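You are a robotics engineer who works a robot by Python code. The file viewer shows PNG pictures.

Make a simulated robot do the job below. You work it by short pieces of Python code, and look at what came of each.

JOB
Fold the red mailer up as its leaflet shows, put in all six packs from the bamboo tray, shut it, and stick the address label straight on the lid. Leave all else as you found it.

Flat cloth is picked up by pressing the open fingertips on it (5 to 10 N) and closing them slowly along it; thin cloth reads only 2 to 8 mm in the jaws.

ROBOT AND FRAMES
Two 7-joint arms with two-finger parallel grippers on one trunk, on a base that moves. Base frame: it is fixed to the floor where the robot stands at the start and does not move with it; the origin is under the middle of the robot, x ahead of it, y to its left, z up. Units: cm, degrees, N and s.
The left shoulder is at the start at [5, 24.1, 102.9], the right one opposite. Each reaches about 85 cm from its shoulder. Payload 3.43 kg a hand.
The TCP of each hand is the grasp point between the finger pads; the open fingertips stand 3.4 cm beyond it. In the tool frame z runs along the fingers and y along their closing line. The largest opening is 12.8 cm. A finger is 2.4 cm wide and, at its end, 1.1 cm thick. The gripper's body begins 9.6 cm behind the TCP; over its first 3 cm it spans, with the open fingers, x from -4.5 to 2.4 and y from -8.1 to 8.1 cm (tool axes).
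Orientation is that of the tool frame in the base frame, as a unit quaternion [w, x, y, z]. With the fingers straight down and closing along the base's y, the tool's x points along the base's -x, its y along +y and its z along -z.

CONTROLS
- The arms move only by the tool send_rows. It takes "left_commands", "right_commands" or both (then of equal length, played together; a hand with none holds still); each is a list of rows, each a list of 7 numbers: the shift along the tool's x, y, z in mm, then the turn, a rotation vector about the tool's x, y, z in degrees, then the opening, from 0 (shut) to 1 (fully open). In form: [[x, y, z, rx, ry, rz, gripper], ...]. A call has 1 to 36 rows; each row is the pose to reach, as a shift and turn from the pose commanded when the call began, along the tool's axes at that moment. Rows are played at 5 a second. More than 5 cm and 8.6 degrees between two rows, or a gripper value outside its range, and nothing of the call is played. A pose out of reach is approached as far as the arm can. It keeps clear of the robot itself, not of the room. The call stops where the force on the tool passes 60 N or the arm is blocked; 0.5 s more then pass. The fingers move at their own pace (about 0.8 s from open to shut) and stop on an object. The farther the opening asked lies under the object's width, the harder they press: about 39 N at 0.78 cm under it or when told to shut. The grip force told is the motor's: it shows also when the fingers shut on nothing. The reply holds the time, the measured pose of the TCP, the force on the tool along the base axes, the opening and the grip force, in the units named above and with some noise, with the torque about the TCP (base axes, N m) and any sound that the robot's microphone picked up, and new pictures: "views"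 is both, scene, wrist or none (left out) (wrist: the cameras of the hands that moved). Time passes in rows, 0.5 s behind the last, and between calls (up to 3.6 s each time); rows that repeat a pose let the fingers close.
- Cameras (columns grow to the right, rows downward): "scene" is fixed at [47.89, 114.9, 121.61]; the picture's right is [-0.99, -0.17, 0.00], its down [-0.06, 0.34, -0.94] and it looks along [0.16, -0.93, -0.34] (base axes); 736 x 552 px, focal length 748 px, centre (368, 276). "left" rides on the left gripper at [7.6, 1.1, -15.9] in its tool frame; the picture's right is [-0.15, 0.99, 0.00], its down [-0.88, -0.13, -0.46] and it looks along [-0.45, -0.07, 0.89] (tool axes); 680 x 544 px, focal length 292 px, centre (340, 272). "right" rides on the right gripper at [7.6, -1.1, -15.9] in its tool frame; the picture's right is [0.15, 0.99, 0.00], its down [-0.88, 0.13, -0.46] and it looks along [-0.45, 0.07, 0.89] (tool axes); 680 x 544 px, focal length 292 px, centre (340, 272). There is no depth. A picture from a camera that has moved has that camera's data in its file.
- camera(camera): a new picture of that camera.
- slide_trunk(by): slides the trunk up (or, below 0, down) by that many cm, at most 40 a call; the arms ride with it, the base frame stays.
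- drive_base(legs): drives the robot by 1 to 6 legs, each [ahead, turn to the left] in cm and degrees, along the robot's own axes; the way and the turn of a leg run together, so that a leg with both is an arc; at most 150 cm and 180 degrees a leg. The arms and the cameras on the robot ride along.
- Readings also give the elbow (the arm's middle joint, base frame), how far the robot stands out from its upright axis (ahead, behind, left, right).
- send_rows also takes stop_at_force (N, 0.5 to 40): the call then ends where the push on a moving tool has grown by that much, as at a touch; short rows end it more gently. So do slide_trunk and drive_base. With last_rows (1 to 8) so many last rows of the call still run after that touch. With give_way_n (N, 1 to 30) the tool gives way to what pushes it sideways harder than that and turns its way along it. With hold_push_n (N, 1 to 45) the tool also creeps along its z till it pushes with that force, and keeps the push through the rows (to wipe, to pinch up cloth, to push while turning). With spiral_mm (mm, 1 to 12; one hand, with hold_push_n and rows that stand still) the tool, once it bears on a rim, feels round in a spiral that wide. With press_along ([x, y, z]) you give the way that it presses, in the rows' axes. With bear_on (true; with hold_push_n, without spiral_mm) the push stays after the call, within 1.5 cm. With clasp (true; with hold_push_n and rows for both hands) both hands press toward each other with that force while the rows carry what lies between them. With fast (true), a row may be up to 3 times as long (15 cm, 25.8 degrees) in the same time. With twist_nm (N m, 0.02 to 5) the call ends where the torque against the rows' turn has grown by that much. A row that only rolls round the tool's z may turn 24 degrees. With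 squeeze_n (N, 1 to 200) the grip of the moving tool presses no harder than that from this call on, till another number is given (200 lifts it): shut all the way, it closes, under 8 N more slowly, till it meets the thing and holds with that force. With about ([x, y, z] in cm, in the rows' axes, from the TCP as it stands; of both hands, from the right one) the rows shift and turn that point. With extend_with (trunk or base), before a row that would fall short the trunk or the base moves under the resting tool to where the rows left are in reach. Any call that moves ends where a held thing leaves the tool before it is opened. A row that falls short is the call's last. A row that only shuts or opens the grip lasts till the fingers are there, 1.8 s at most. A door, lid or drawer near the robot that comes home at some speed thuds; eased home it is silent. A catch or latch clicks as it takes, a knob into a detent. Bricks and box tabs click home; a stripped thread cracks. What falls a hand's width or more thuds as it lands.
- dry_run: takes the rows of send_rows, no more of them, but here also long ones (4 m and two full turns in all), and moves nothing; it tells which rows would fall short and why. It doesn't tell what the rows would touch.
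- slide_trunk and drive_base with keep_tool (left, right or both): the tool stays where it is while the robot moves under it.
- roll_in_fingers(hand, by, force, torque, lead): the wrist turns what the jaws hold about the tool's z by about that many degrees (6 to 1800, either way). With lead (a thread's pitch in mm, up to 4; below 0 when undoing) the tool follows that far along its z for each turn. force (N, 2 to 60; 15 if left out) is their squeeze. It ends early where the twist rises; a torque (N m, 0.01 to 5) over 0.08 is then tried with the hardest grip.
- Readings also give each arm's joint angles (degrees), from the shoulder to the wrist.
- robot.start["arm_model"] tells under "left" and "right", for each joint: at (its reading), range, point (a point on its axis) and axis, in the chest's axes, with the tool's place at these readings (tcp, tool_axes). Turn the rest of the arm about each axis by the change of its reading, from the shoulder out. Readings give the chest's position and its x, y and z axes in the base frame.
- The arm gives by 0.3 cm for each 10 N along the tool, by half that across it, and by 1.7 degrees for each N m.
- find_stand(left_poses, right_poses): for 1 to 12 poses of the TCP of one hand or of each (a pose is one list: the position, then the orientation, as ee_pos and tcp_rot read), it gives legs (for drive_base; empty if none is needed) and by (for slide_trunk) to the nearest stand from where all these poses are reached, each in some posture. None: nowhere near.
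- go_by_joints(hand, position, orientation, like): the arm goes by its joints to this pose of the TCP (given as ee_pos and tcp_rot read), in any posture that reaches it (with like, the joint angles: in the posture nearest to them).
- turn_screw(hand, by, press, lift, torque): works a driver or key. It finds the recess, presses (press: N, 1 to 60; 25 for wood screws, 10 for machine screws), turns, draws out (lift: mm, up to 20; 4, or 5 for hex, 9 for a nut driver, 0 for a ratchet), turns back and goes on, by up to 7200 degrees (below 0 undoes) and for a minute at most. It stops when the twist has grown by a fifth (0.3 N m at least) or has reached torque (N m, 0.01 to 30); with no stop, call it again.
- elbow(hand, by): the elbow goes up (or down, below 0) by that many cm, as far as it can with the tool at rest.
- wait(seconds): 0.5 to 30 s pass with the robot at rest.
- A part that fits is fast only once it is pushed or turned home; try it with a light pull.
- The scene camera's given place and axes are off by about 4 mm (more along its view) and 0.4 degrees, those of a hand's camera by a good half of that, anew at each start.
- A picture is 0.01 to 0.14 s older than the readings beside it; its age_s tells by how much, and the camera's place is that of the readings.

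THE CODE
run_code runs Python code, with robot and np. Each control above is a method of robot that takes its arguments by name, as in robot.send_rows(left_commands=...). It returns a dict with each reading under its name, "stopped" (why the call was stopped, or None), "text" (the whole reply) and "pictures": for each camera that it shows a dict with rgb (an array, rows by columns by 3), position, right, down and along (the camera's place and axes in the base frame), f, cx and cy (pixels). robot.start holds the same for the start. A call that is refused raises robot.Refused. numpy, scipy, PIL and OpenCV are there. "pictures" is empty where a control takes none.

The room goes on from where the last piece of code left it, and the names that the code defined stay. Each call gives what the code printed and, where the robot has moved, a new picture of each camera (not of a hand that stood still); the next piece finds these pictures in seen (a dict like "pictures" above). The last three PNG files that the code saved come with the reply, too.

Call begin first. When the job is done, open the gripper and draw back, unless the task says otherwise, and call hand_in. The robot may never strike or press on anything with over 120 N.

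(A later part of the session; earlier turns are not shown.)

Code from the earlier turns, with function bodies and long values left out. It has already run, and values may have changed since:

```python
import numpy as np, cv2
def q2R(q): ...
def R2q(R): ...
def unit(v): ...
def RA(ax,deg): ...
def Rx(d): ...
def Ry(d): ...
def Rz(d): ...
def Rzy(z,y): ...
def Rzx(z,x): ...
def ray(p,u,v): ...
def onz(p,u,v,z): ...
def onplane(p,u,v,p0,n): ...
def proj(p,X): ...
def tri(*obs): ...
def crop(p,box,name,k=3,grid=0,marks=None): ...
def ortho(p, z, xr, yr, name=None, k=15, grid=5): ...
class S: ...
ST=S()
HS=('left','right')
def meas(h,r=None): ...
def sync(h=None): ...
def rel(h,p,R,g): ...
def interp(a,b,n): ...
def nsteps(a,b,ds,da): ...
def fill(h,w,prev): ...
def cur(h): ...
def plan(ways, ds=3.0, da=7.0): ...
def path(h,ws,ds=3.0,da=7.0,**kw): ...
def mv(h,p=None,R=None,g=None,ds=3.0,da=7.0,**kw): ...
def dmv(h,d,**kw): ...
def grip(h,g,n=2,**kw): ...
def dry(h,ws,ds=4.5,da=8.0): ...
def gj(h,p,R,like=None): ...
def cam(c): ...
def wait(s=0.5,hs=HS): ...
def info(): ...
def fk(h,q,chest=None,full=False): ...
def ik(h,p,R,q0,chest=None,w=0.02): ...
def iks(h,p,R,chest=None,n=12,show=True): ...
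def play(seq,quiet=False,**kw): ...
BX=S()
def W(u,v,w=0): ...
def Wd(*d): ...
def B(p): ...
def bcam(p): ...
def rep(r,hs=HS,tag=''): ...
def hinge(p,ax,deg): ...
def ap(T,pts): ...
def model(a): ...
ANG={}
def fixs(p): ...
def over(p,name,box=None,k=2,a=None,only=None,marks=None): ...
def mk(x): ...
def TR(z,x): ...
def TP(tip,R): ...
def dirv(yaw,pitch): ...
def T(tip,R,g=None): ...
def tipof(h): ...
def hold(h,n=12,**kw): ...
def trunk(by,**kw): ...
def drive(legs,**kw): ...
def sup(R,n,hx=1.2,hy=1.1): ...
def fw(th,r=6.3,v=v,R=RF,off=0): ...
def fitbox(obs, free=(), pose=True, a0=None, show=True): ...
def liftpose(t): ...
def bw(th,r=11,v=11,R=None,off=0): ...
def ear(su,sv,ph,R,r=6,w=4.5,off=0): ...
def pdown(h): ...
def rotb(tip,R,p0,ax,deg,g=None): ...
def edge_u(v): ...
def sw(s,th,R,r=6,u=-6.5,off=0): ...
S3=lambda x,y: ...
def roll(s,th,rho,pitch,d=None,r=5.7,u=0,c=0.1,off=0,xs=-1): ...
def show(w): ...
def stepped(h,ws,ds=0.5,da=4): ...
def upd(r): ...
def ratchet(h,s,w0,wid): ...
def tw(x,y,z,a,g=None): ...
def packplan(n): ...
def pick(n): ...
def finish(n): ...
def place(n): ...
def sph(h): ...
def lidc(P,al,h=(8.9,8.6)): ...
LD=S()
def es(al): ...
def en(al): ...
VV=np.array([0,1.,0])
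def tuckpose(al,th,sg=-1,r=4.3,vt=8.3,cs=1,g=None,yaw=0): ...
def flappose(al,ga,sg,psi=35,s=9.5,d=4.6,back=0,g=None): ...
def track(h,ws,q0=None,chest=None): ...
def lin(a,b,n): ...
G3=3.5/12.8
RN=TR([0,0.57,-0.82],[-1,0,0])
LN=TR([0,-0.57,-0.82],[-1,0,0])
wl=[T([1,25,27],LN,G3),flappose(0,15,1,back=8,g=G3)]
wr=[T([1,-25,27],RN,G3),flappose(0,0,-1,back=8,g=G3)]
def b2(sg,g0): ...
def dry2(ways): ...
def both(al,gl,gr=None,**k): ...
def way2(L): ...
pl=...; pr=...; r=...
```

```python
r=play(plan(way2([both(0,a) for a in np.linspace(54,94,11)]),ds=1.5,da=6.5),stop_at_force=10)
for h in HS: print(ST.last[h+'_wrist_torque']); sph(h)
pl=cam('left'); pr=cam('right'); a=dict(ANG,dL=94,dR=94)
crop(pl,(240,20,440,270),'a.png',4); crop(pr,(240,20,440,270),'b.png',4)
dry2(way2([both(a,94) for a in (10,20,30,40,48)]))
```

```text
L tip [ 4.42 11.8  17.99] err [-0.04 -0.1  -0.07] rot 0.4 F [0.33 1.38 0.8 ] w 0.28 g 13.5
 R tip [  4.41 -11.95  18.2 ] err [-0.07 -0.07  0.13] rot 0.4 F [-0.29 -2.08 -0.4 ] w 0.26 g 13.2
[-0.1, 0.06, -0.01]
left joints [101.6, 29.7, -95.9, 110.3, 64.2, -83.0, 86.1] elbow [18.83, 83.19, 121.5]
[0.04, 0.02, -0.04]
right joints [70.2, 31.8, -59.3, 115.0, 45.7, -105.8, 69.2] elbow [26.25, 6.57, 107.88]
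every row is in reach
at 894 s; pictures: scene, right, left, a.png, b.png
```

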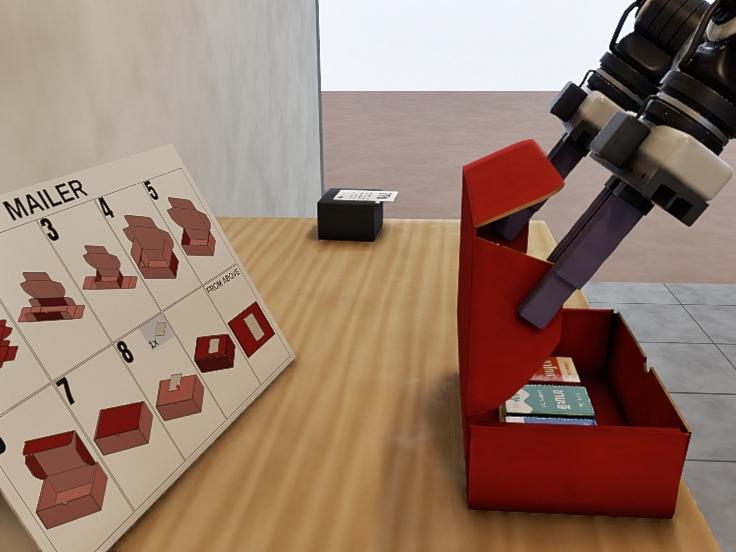

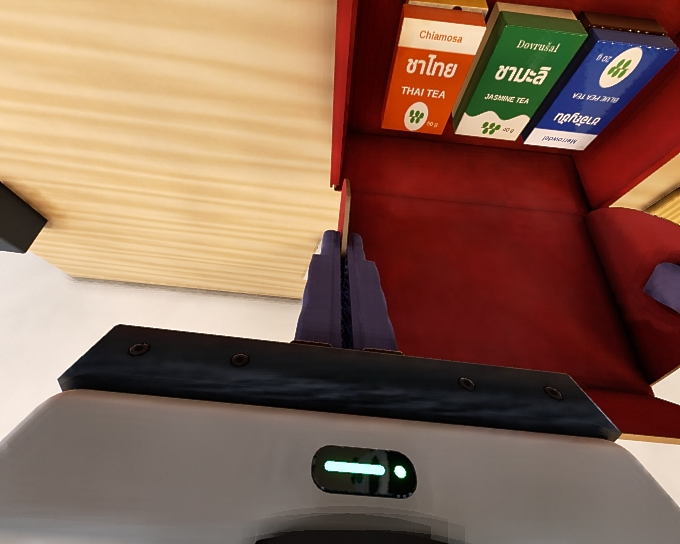

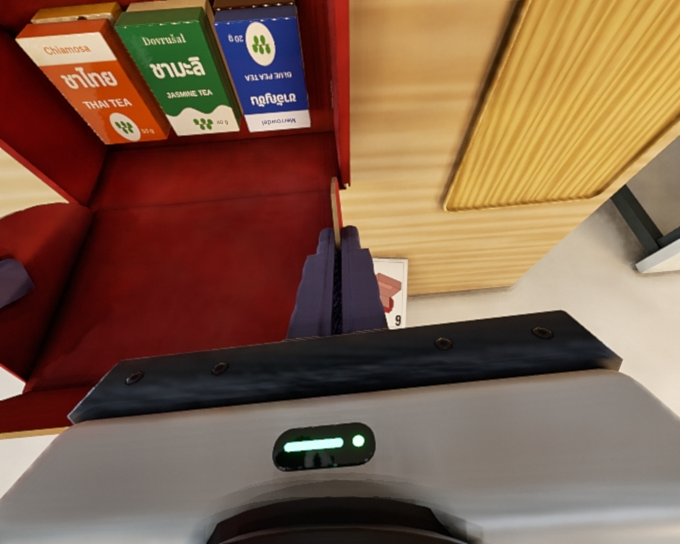

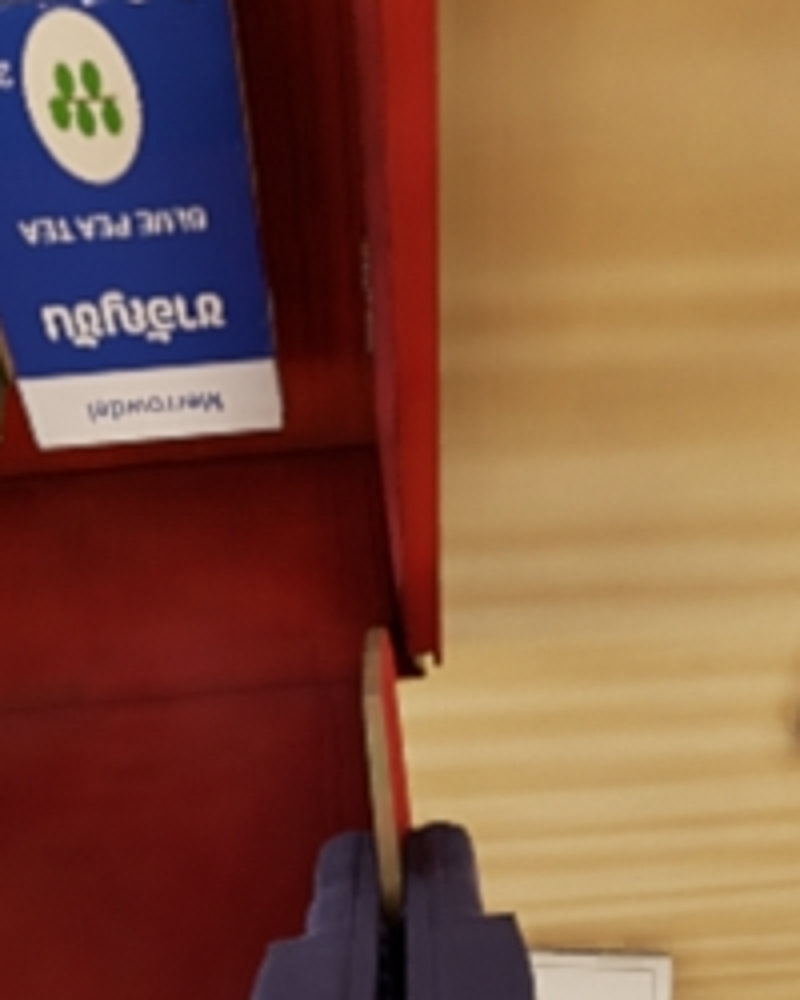

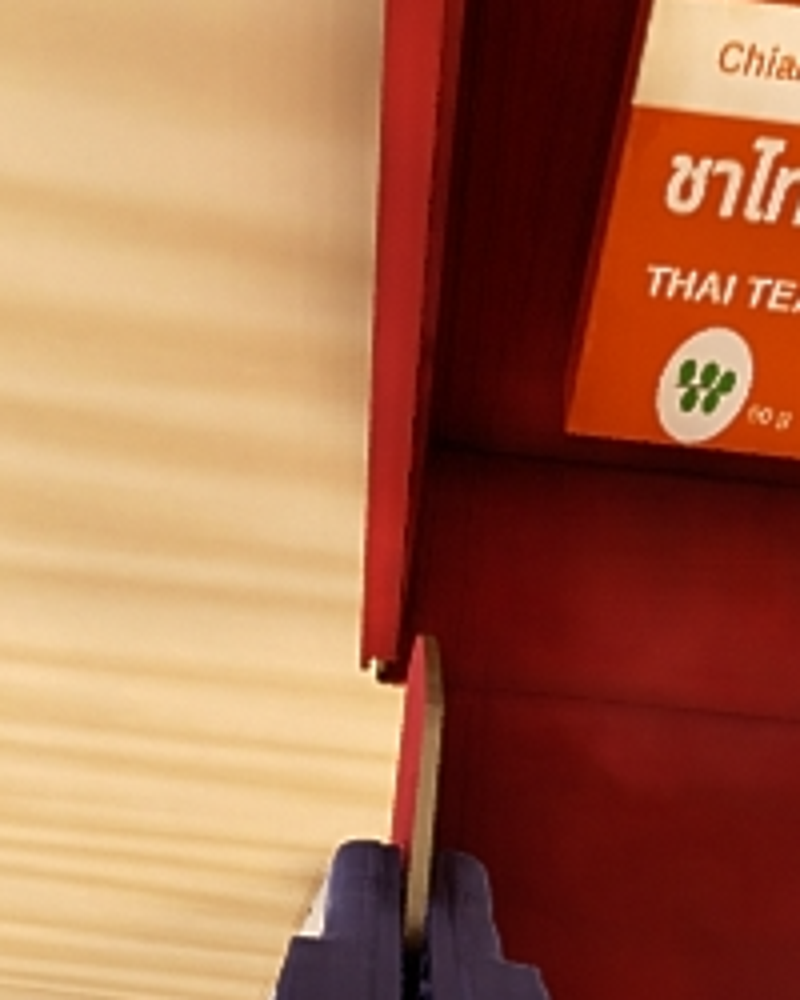

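```python
r=play(plan(way2([both(a,94) for a in np.linspace(2,26,13)]),ds=1.5,da=6.5),stop_at_force=9)
for h in HS: print(ST.last[h+'_wrist_torque']); sph(h)
pl=cam('left'); pr=cam('right')
crop(pl,(240,20,440,270),'a.png',3); crop(pr,(240,20,440,270),'b.png',3)
ps=cam('scene'); over(ps,'c.png',(390,60,736,530),2.2,a=dict(ANG,lid=29,dL=94,dR=94))
```

```text
L tip [ 0.76 11.81 15.04] err [ 0.01 -0.08 -0.04] rot 0.3 F [0.31 1.18 2.6 ] w 0.28 g 12.8
 R tip [  0.68 -11.83  15.28] err [-0.09  0.05  0.19] rot 0.2 F [-0.61 -0.04 -0.4 ] w 0.26 g 12.7
[-0.01, 0.03, -0.02]
left joints [94.7, 27.9, -111.7, 131.6, 22.4, -95.0, 115.0] elbow [20.04, 82.31, 117.13]
[-0.05, -0.05, -0.01]
right joints [58.5, 39.1, -77.2, 136.4, 5.0, -101.1, 84.6] elbow [22.54, 3.02, 102.92]
at 897 s; pictures: scene, right, left, a.png, b.png, c.png
```

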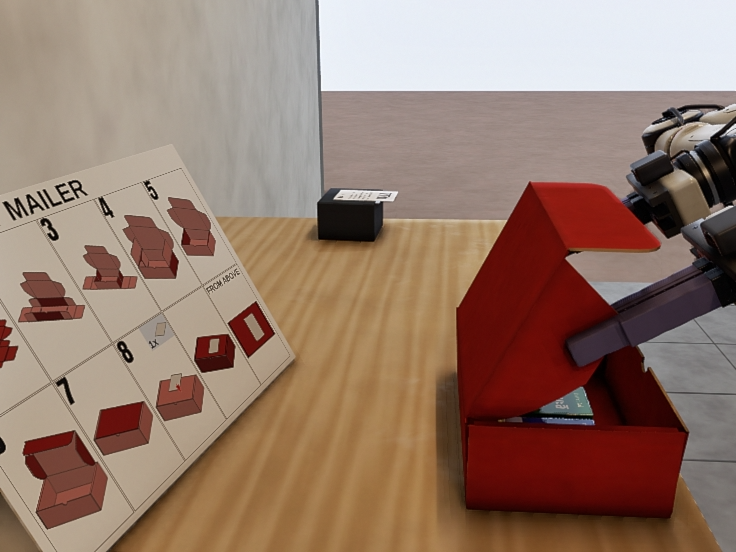

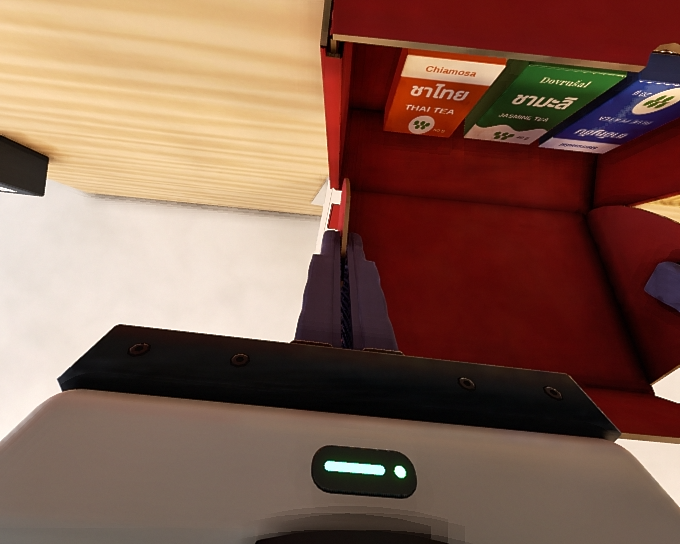

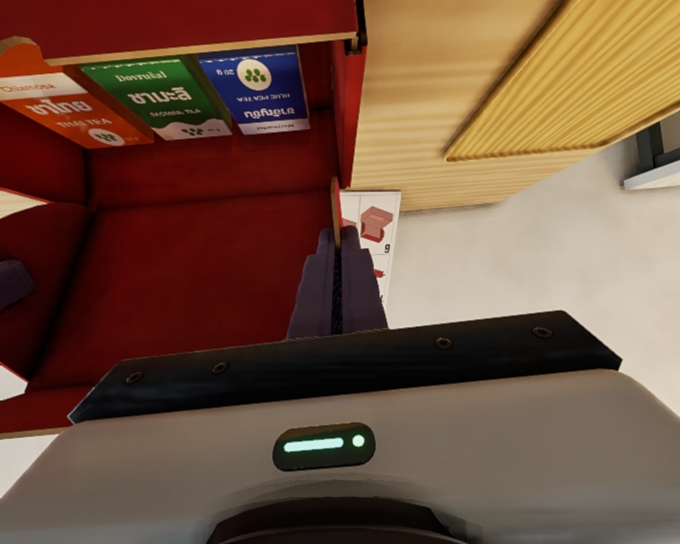

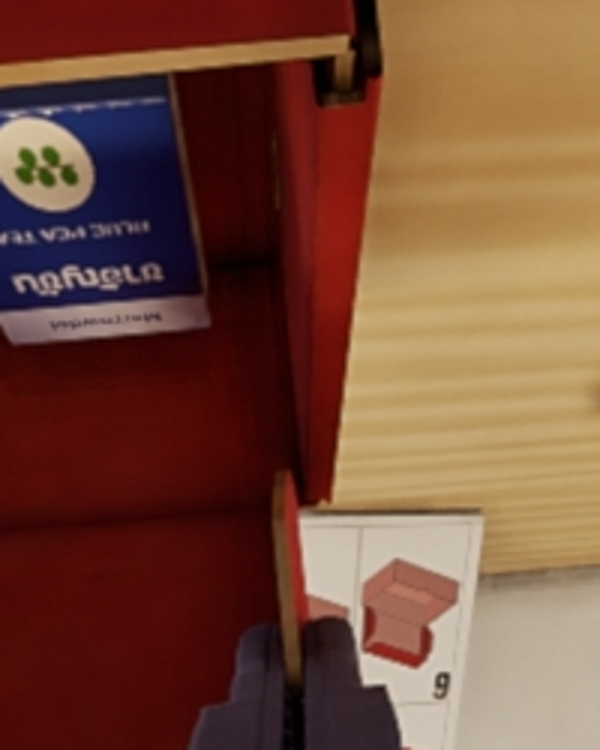

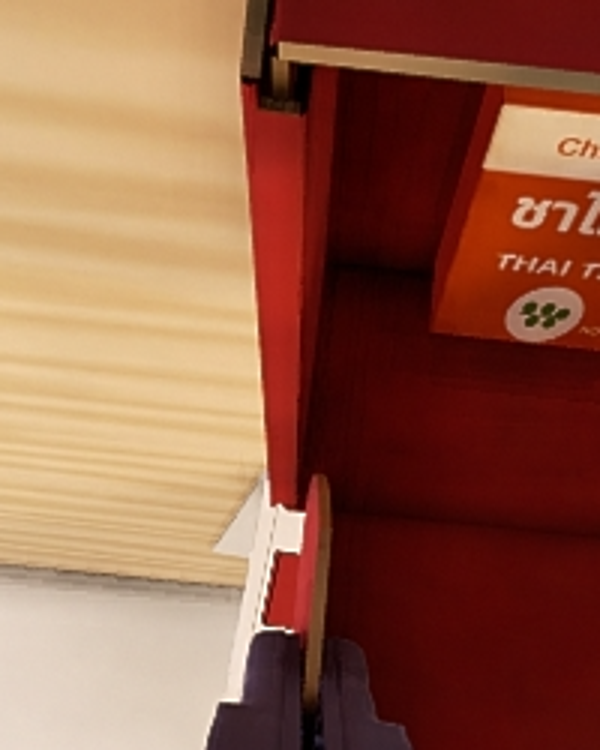

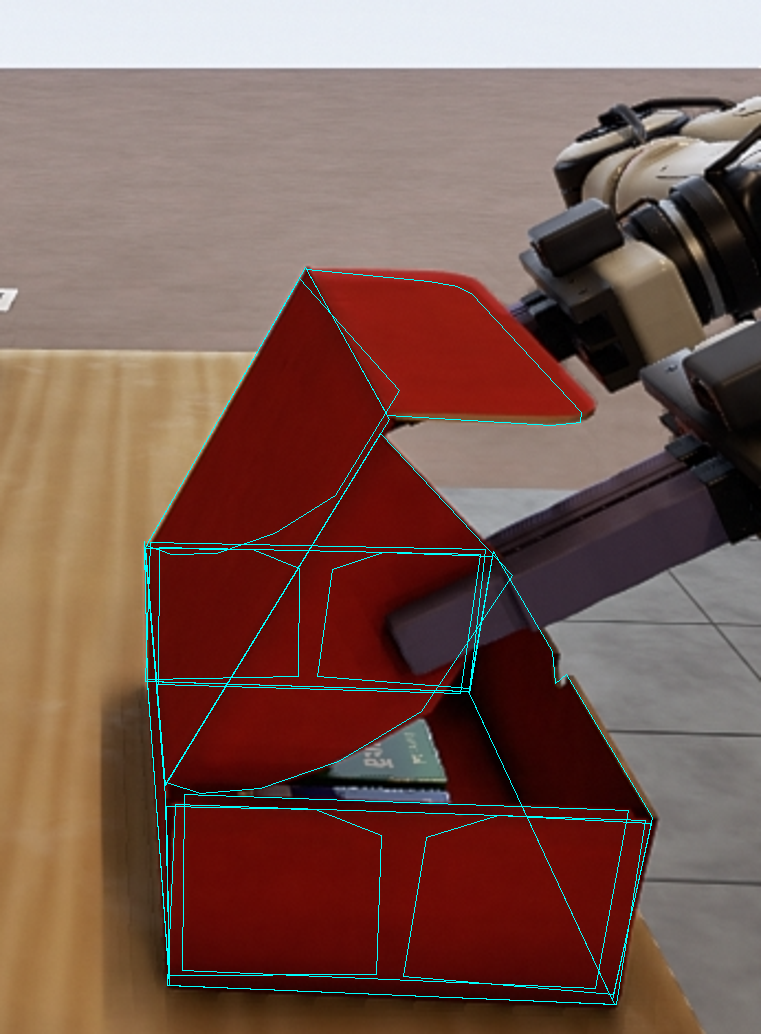

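```python
r=play(plan(way2([both(a,94) for a in np.linspace(28,50,12)]),ds=1.5,da=6.5),stop_at_force=9)
for h in HS: print(ST.last[h+'_wrist_torque']); sph(h)
pl=cam('left'); pr=cam('right')
crop(pl,(240,100,440,350),'a.png',3); crop(pr,(240,100,440,350),'b.png',3)
ps=cam('scene'); over(ps,'c.png',(390,160,736,530),2.6,a=dict(ANG,lid=53,dL=94,dR=94),only=('lid','t','dL','sL','f'))
```

```text
L tip [-1.32 11.71 11.19] err [-0.13 -0.18  0.03] rot 0.4 F [-0.67  1.47  3.2 ] w 0.28 g 12.8
 R tip [ -1.25 -11.91  11.28] err [-0.07 -0.02  0.12] rot 0.4 F [ 1.33 -1.93 -0.1 ] w 0.26 g 13.0
[0.01, -0.09, 0.05]
left joints [74.3, 21.2, -127.2, 123.5, -22.5, -112.5, 121.7] elbow [20.02, 79.49, 106.75]
[0.12, -0.05, 0.0]
right joints [46.0, 38.8, -99.0, 127.4, -44.2, -97.5, 99.7] elbow [18.64, 2.91, 98.11]
at 900 s; pictures: scene, right, left, a.png, b.png, c.png
```

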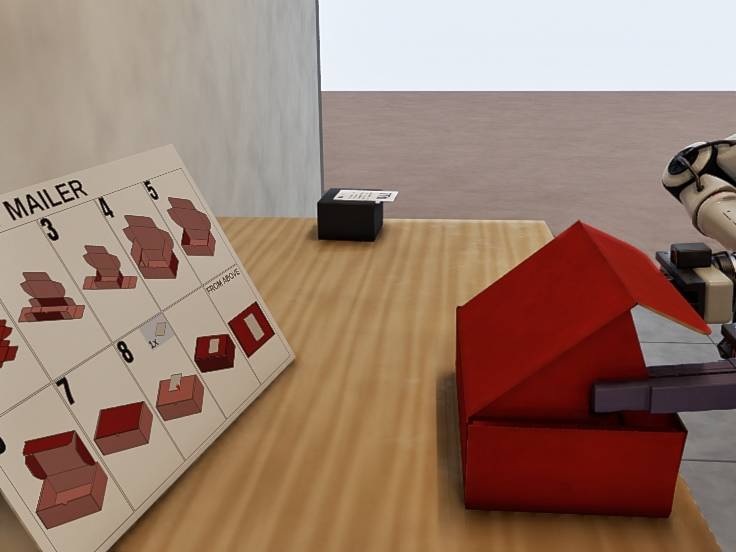

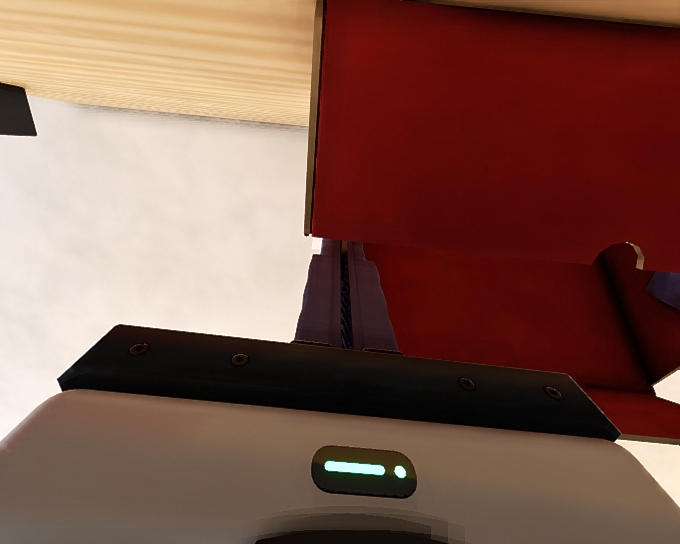

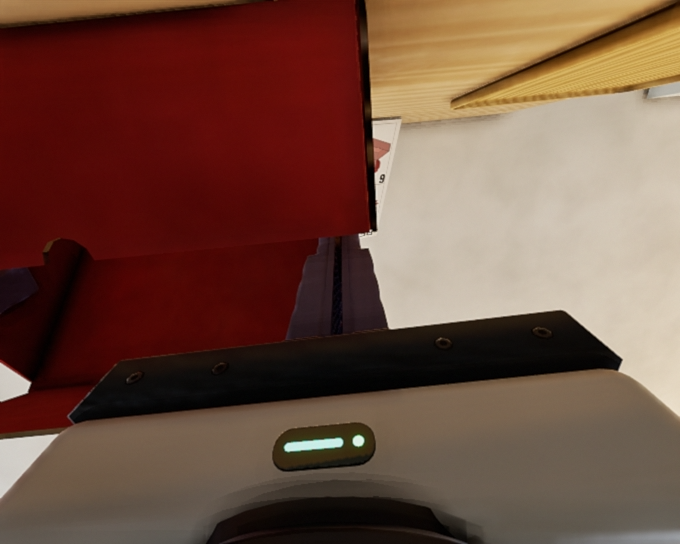

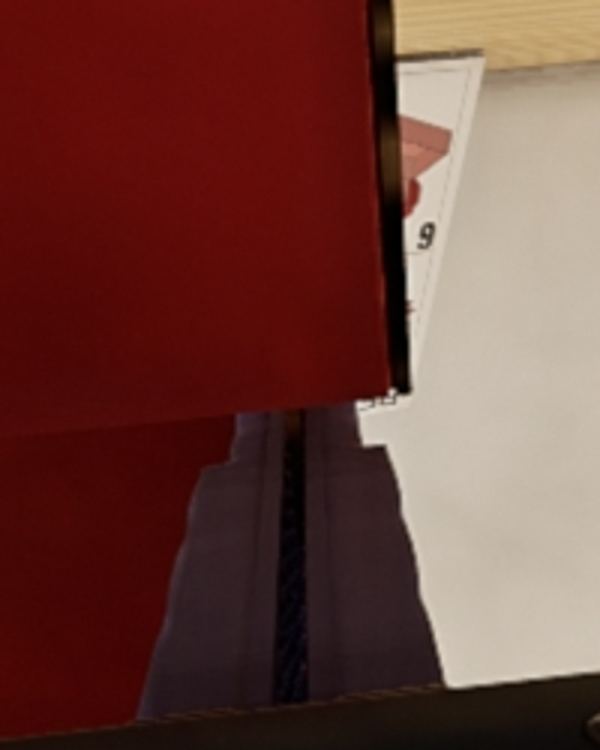

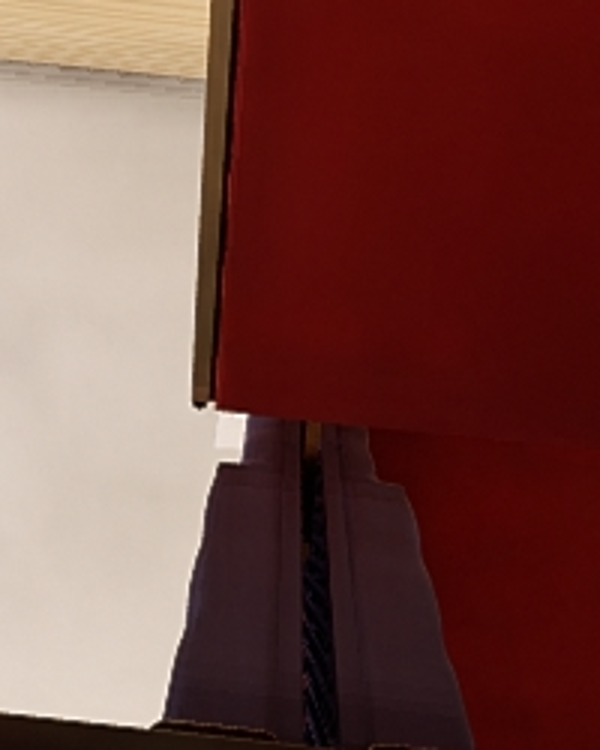

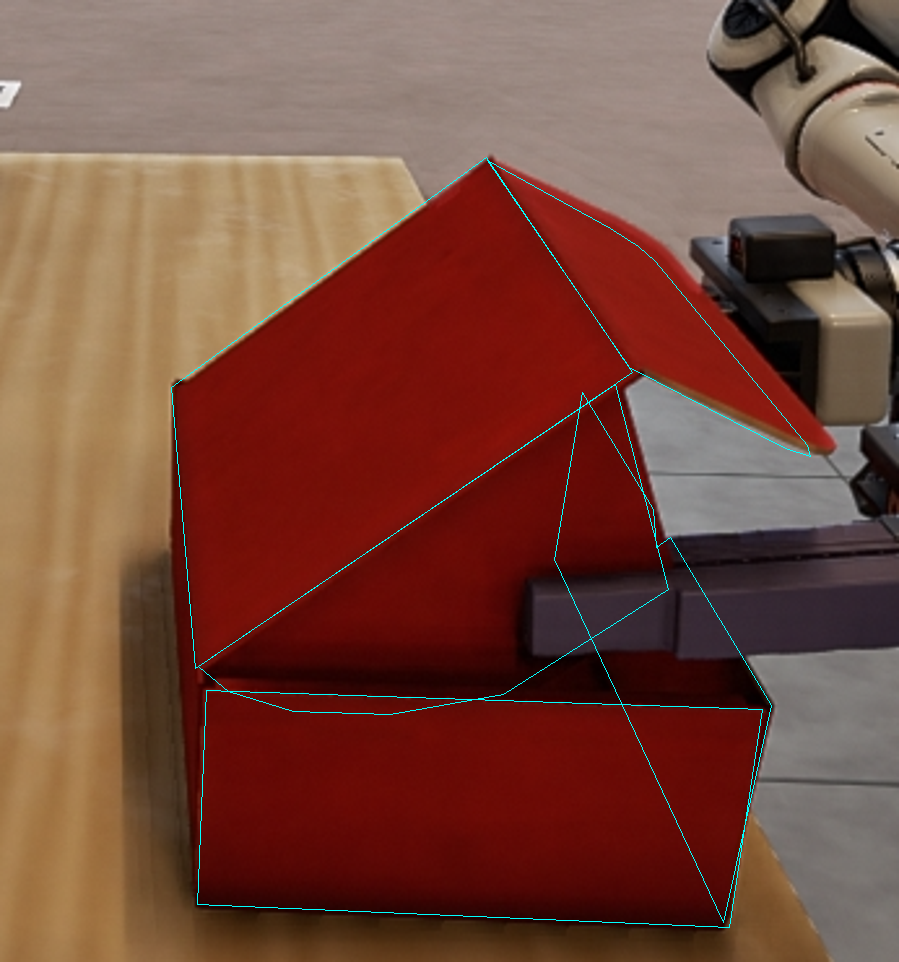

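```python
def strad(al,th,op=6.9,r=5.3,v=-1.0,lift=0,rot=0,g=None,cs=-1,op2=None):
    C=LD.H+LD.L*es(al); P2=C+r*es(al+th)-0.15*en(al+th)
    f=lambda a:np.linalg.norm(C-a*es(al)-0.15*en(al)-P2)-op
    from scipy.optimize import brentq
    a=brentq(f,-1,12); P1=C-a*es(al)-0.15*en(al)
    y=(P2-P1)/op; y=RA([0,1,0],rot)@y; z=np.array([-y[2],0,y[0]]); o=op2 or op
    tip=P1+y*o/2-lift*z+v*VV
    return T(tip,TR(z,cs*VV),o/12.8 if g is None else g)
for a,t,ro in ((50,66,0),(52,102,0),(68,102,0),(68,102,25)):
    w=strad(a,t,rot=ro); print(B(w[0]+3.4*w[1][:,2]).round(2),(Rz(BX.yaw).T@w[1][:,2]).round(2))
p0=flappose(50,94,-1,back=6,g=2.2/12.8); t0=B(p0[0]+3.4*p0[1][:,2]); print(t0)
out=[p0,T(t0+[0,-9,1],p0[1]),T([-6,-24,20],TR(dirv(0,45),[0,0,-1])),T([-6,-18,26],TR(dirv(0,80),[0,-0.6,-0.2])),strad(50,66,lift=6)]
dry('right',out+[strad(50,66),strad(52,102),strad(68,102),strad(68,102,rot=25)])
track('right',out+[strad(50,66),strad(52,102),strad(68,102),strad(68,102,rot=25)]);
```

```text
[-5.29 -1.   17.56] [ 0.1  0.  -1. ]
[-3.36 -1.   15.04] [ 0.23  0.   -0.97]
[-4.67 -1.   11.36] [ 0.49 -0.   -0.87]
[-5.1  -1.   12.79] [ 0.07 -0.   -1.  ]
[ -7.15 -11.64  11.67]
right hand would fall short: row 1, 2, 3, 4, 5, 6, 7, 8, 9 (row 1: the arm would meet the robot's body; short by 1.0 cm and 0.0 degrees; another posture of the arm reaches the last pose; with extend_with the robot looks for a place from which the rows are in reach)
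   [ -4.  32. -59. 134. -67. -72.  76.] err 0.0 m 10 elb [-46. -38.   9.] wr [-34. -11.  14.]
   [-16.  49. -42. 142. -62. -64.  87.] err 0.0 m 2 elb [-49. -46.  15.] wr [-34. -20.  15.]
   [ 93.  74. -82. 144.  58. -82.  73.] err 1.9 m 0 elb [-34. -52.  37.] wr [-23. -24.  40.]
   [122.  47. -98. 109. 107. -93. -24.] err 0.0 m 22 elb [-25. -44.  48.] wr [-11. -18.  53.]
   [117.  17. -97.  93. 110. -89. -15.] err 0.0 m 26 elb [-18. -30.  49.] wr [-9. -1. 50.]
   [109.  18. -98.  95. 103. -85. -13.] err 0.0 m 30 elb [-17. -30.  46.] wr [-8. -1. 44.]
   [106.  19. -99. 100.  92. -82.  -8.] err 0.0 m 33 elb [-16. -30.  44.] wr [-9. -1. 41.]
   [ 103.   18. -104.  118.   68.  -81.   14.] err 0.0 m 26 elb [-16. -30.  42.] wr [-18.  -1.  35.]
   [103.  18. -99.  95.  98. -83. -12.] err 0.0 m 32 elb [-16. -30.  42.] wr [-7. -1. 40.]
at 900 s; pictures: scene
```

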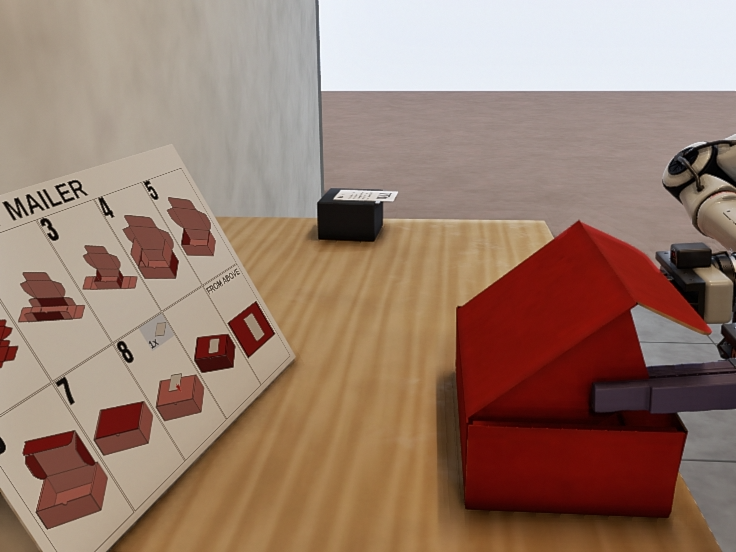

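```python
def outpose(sg,back,yaw,dv=0,dw=0,du=0,g=2.5/12.8):
    p=flappose(50,94,sg,back=back); t=B(p[0]+3.4*p[1][:,2])
    return T(t+[du,sg*dv,dw],Rz(-sg*yaw)@p[1],g)
out=[outpose(-1,2.5,7),outpose(-1,4.5,14),outpose(-1,6.0,22),outpose(-1,6.0,26,dv=8,dw=0.7),T([0,-24,16],TR(dirv(20,30),[0,0,-1])),T([-2,-20,24],TR(dirv(20,75),[0,-0.6,-0.2])),strad(50,66,lift=6)]
dry('right',out+[strad(50,66),strad(52,102),strad(68,102),strad(68,102,rot=25)]);
```

```text
every row is in reach
at 900 s; pictures: scene
```

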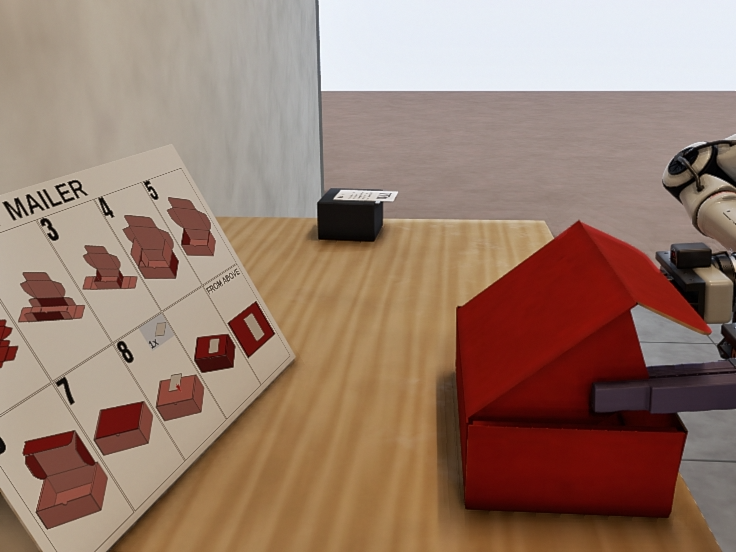

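```python
r=grip('right',2.5/12.8,5,squeeze_n=200)
r=path('right',out[:4],ds=1.2,da=5,stop_at_force=4)
if not r['bad']:
    r=path('right',out[4:],ds=2.5,da=8)
wait(0.5); sph('right'); sph('left')
pr=cam('right'); ps=cam('scene'); a=dict(ANG,lid=53,dL=94,dR=90,t=66)
over(pr,'a.png',(140,40,540,370),3,a=a,only=('lid','t','dR','sR','f','b'))
over(ps,'c.png',(390,100,736,530),2.6,a=a,only=('lid','t','dL','sL','f'))
```

```text
R tip [ -1.43 -11.79  11.3 ] err [-0.26  0.06  0.15] rot 0.1 F [-0.85 -0.52  0.  ] w 2.46 g 0.0
 R tip [ -7.34 -19.59  12.59] err [-0.2   0.04  0.21] rot 0.2 F [-0.96  0.49  0.2 ] w 2.46 g 0.1
 R tip [-6.05 -0.94 23.54] err [-0.19  0.04  0.  ] rot 0.3 F [-0.77 -0.73  0.4 ] w 6.85 g 0.0
 L tip [-1.32 11.72 11.17] err [-0.13 -0.16  0.02] rot 0.3 F [-0.74  1.78  1.7 ] w 0.28 g 12.9
 R tip [-6.05 -0.93 23.54] err [-0.19  0.05  0.  ] rot 0.3 F [ 0.29 -0.13  0.  ] w 6.85 g 0.0
right joints [105.7, 17.2, -83.3, 93.3, 100.2, -99.1, -11.2] elbow [28.29, 14.36, 124.27]
left joints [74.3, 21.2, -127.3, 123.4, -22.4, -112.2, 121.8] elbow [19.93, 79.34, 106.85]
at 914 s; pictures: scene, right, a.png, c.png
```

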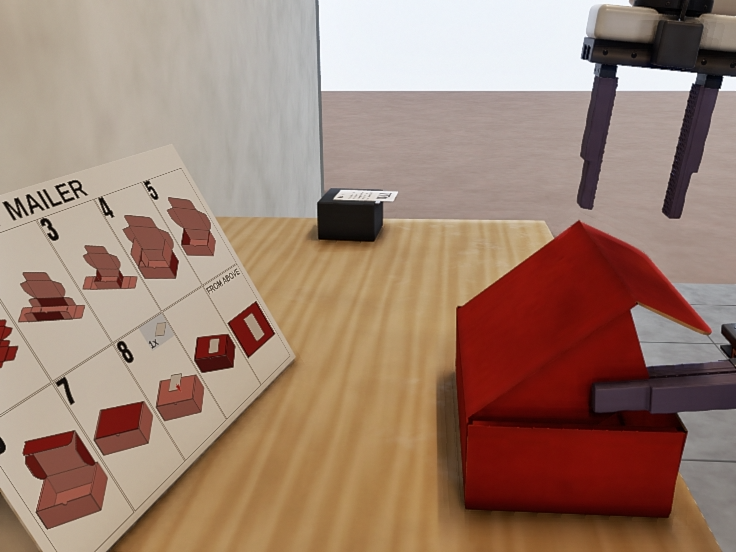

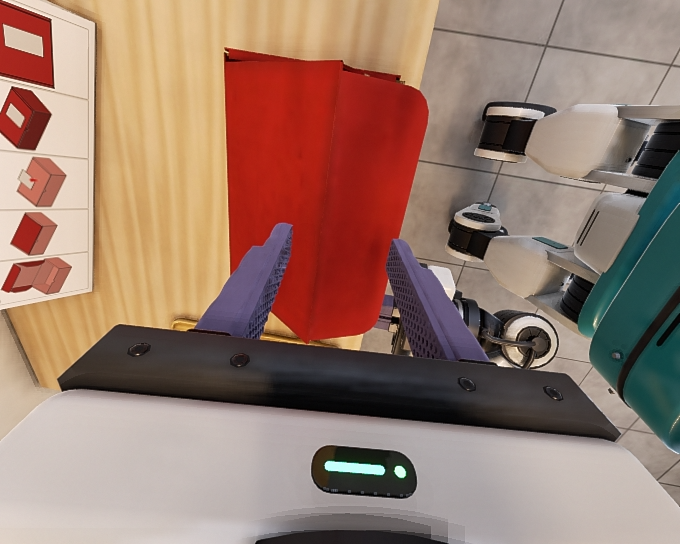

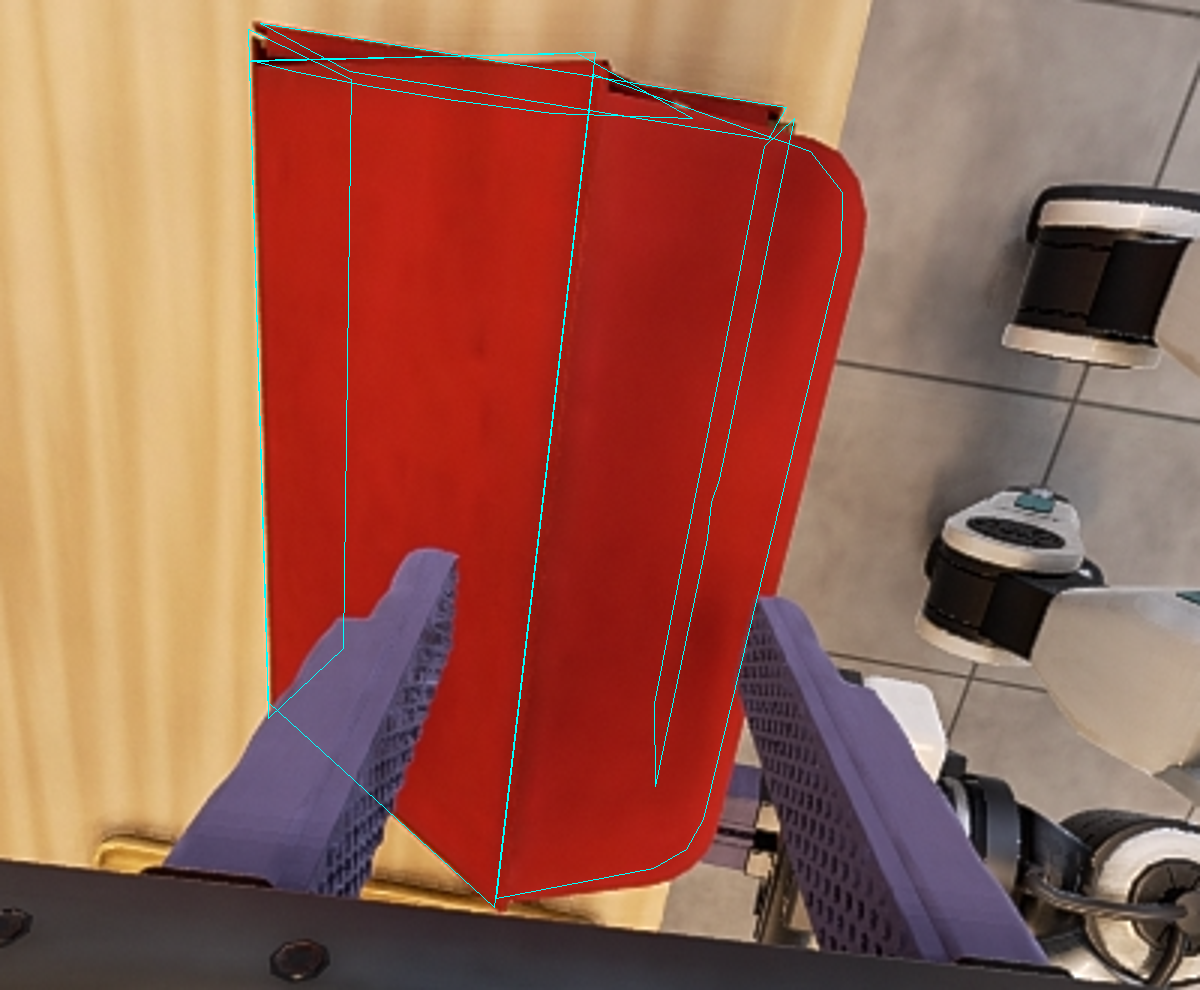

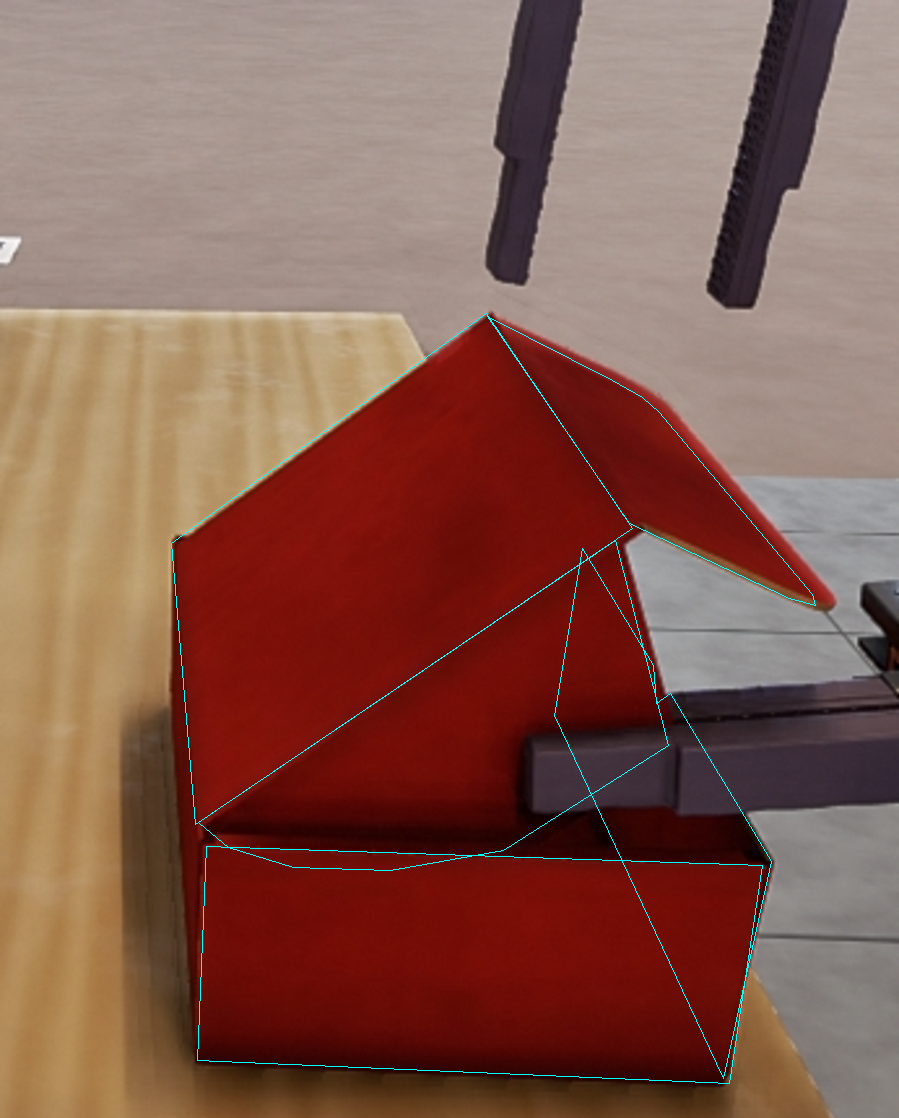

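```python
LD.L=17.0
r=path('right',[strad(50,66,lift=1.5)],ds=1.5,stop_at_force=3)
r=path('right',[strad(50,66,lift=0.1)],ds=0.3,stop_at_force=3)
def backstop(du=0,dw=0,tilt=15,g=10/12.8):
    t=np.radians(tilt); R=TR([0,-np.sin(t),-np.cos(t)],[1,0,0])
    return T([9.25+1.2+du,-1.0,4.6+dw],R,g)
outl=[outpose(1,2.5,7),outpose(1,4.5,14),outpose(1,6.0,22),outpose(1,6.0,26,dv=8,dw=0.7),T([0,26,16],TR(dirv(-20,30),[0,0,-1])),T([6,25,18],TR(dirv(-40,75),[0,0.6,-0.2])),T([13,21,16],backstop()[1],10/12.8),backstop(2.5,9),backstop(2.5),backstop()]
dry('left',outl); track('left',outl);
ps=cam('scene'); crop(ps,(440,160,736,530),'c.png',3)
```

```text
R tip [-5.41 -0.84 19.14] err [0.08 0.17 0.02] rot 0.2 F [ 0.13  0.29 -0.6 ] w 6.85 g 0.0
 R tip [-5.44 -0.98 17.85] err [-0.07  0.    0.12] rot 0.3 F [ 0.65 -0.56  1.  ] w 6.85 g 0.1
left hand would fall short: row 8, 9 (row 8: the arm is stretched; short by 3.2 cm and 0.0 degrees; another posture of the arm reaches the last pose; with extend_with the robot looks for a place from which the rows are in reach)
   [ 30.  39. -86. 130. -52. -82.  91.] err 0.0 m 14 elb [-34.  44.  15.] wr [-30.  14.  14.]
   [  2.  41. -58. 134. -56. -56.  80.] err 0.0 m 10 elb [-45.  44.  12.] wr [-32.  17.  14.]
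   [ -4.  47. -51. 136. -55. -44.  82.] err 0.0 m 8 elb [-47.  47.  14.] wr [-32.  21.  14.]
   [ -7.  72. -46. 137. -67. -38. 115.] err 0.0 m 7 elb [-47.  54.  25.] wr [-32.  30.  15.]
   [ 24.  80. -36. 136.  33. -40.  51.] err 0.0 m 8 elb [-43.  56.  31.] wr [-22.  34.  29.]
   [ 99.  46. -89.  85.  96. -83. -48.] err 0.0 m 32 elb [-24.  47.  40.] wr [ 1. 29. 44.]
   [  93.   18.  -80.   34.   97.  -94. -163.] err 0.0 m 9 elb [-16.  34.  38.] wr [13. 28. 42.]
   [  92.  -16.  -74.    8.   88.  -87. -157.] err 0.9 m 6 elb [-17.  16.  38.] wr [12.  6. 40.]
   [  83.  -16.  -70.    8.   81.  -80. -160.] err 1.0 m 6 elb [-17.  16.  33.] wr [12.  6. 31.]
   [  82.   -6.  -79.   29.   88.  -80. -148.] err 0.0 m 17 elb [-16.  21.  32.] wr [10.  6. 31.]
at 917 s; pictures: scene, right, c.png
```

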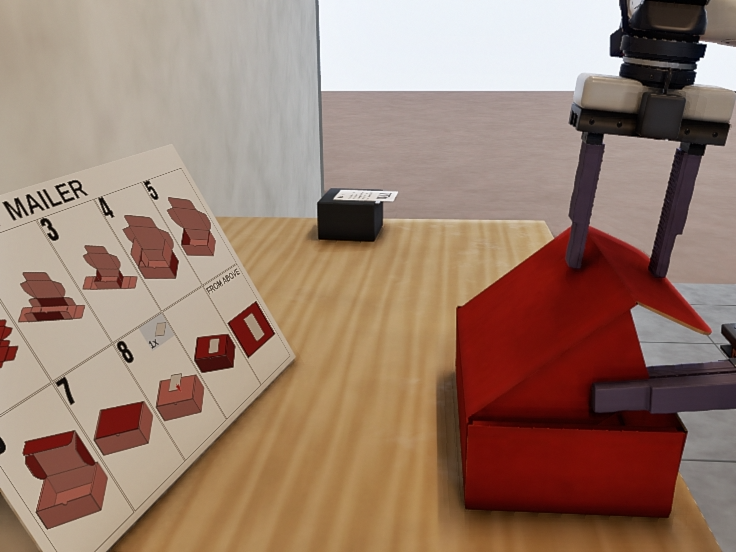

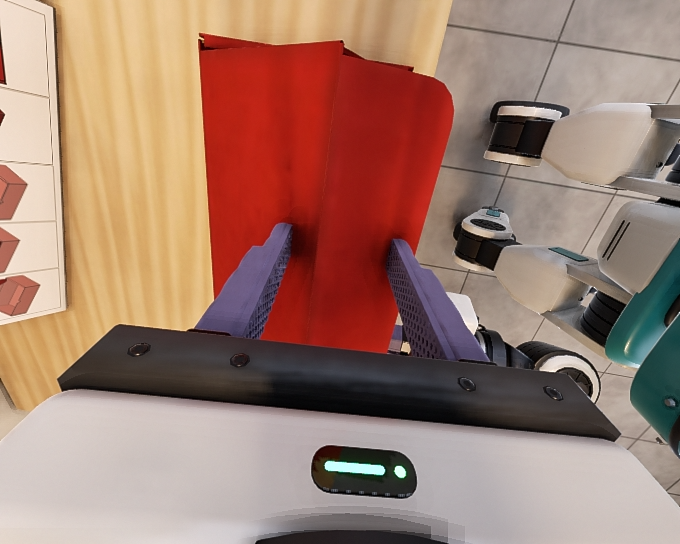

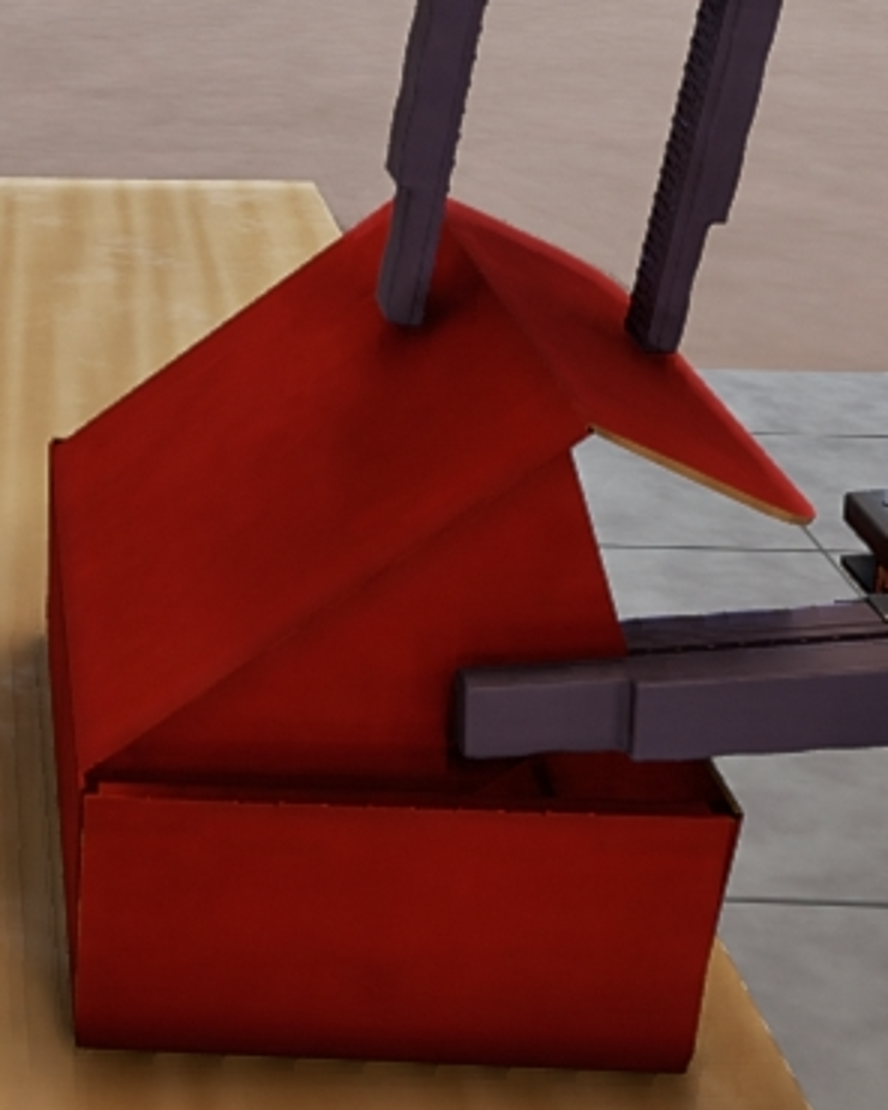

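```python
r=grip('left',2.5/12.8,5,squeeze_n=200)
r=path('left',outl[:4],ds=1.2,da=5,stop_at_force=4)
if not r['bad']:
    r=path('left',outl[4:6],ds=2.5,da=8)
wait(0.5); sph('left')
ps=cam('scene'); crop(ps,(440,160,736,530),'c.png',3)
```

```text
L tip [-1.1  11.77 11.09] err [ 0.09 -0.09 -0.06] rot 0.2 F [-0.25  0.53  0.  ] w 2.44 g 0.0
 L tip [-7.09 19.54 12.19] err [ 0.07 -0.09 -0.17] rot 0.3 F [-0.16  0.42 -0.7 ] w 2.44 g 0.1
 L tip [ 6.22 24.95 17.86] err [ 0.23 -0.04 -0.13] rot 0.2 F [ 0.54 -0.65  0.  ] w 2.44 g 0.0
 L tip [ 6.24 24.93 17.85] err [ 0.24 -0.05 -0.15] rot 0.2 F [-0.62 -0.14 -0.1 ] w 2.44 g 0.1
 R tip [-5.5  -1.04 17.75] err [-0.12 -0.06  0.02] rot 0.3 F [ 0.6  -0.06  0.6 ] w 6.87 g 0.2
left joints [117.1, 42.3, -116.0, 84.6, 111.4, -70.3, -51.6] elbow [12.57, 88.42, 125.99]
at 930 s; pictures: scene, left, c.png
```

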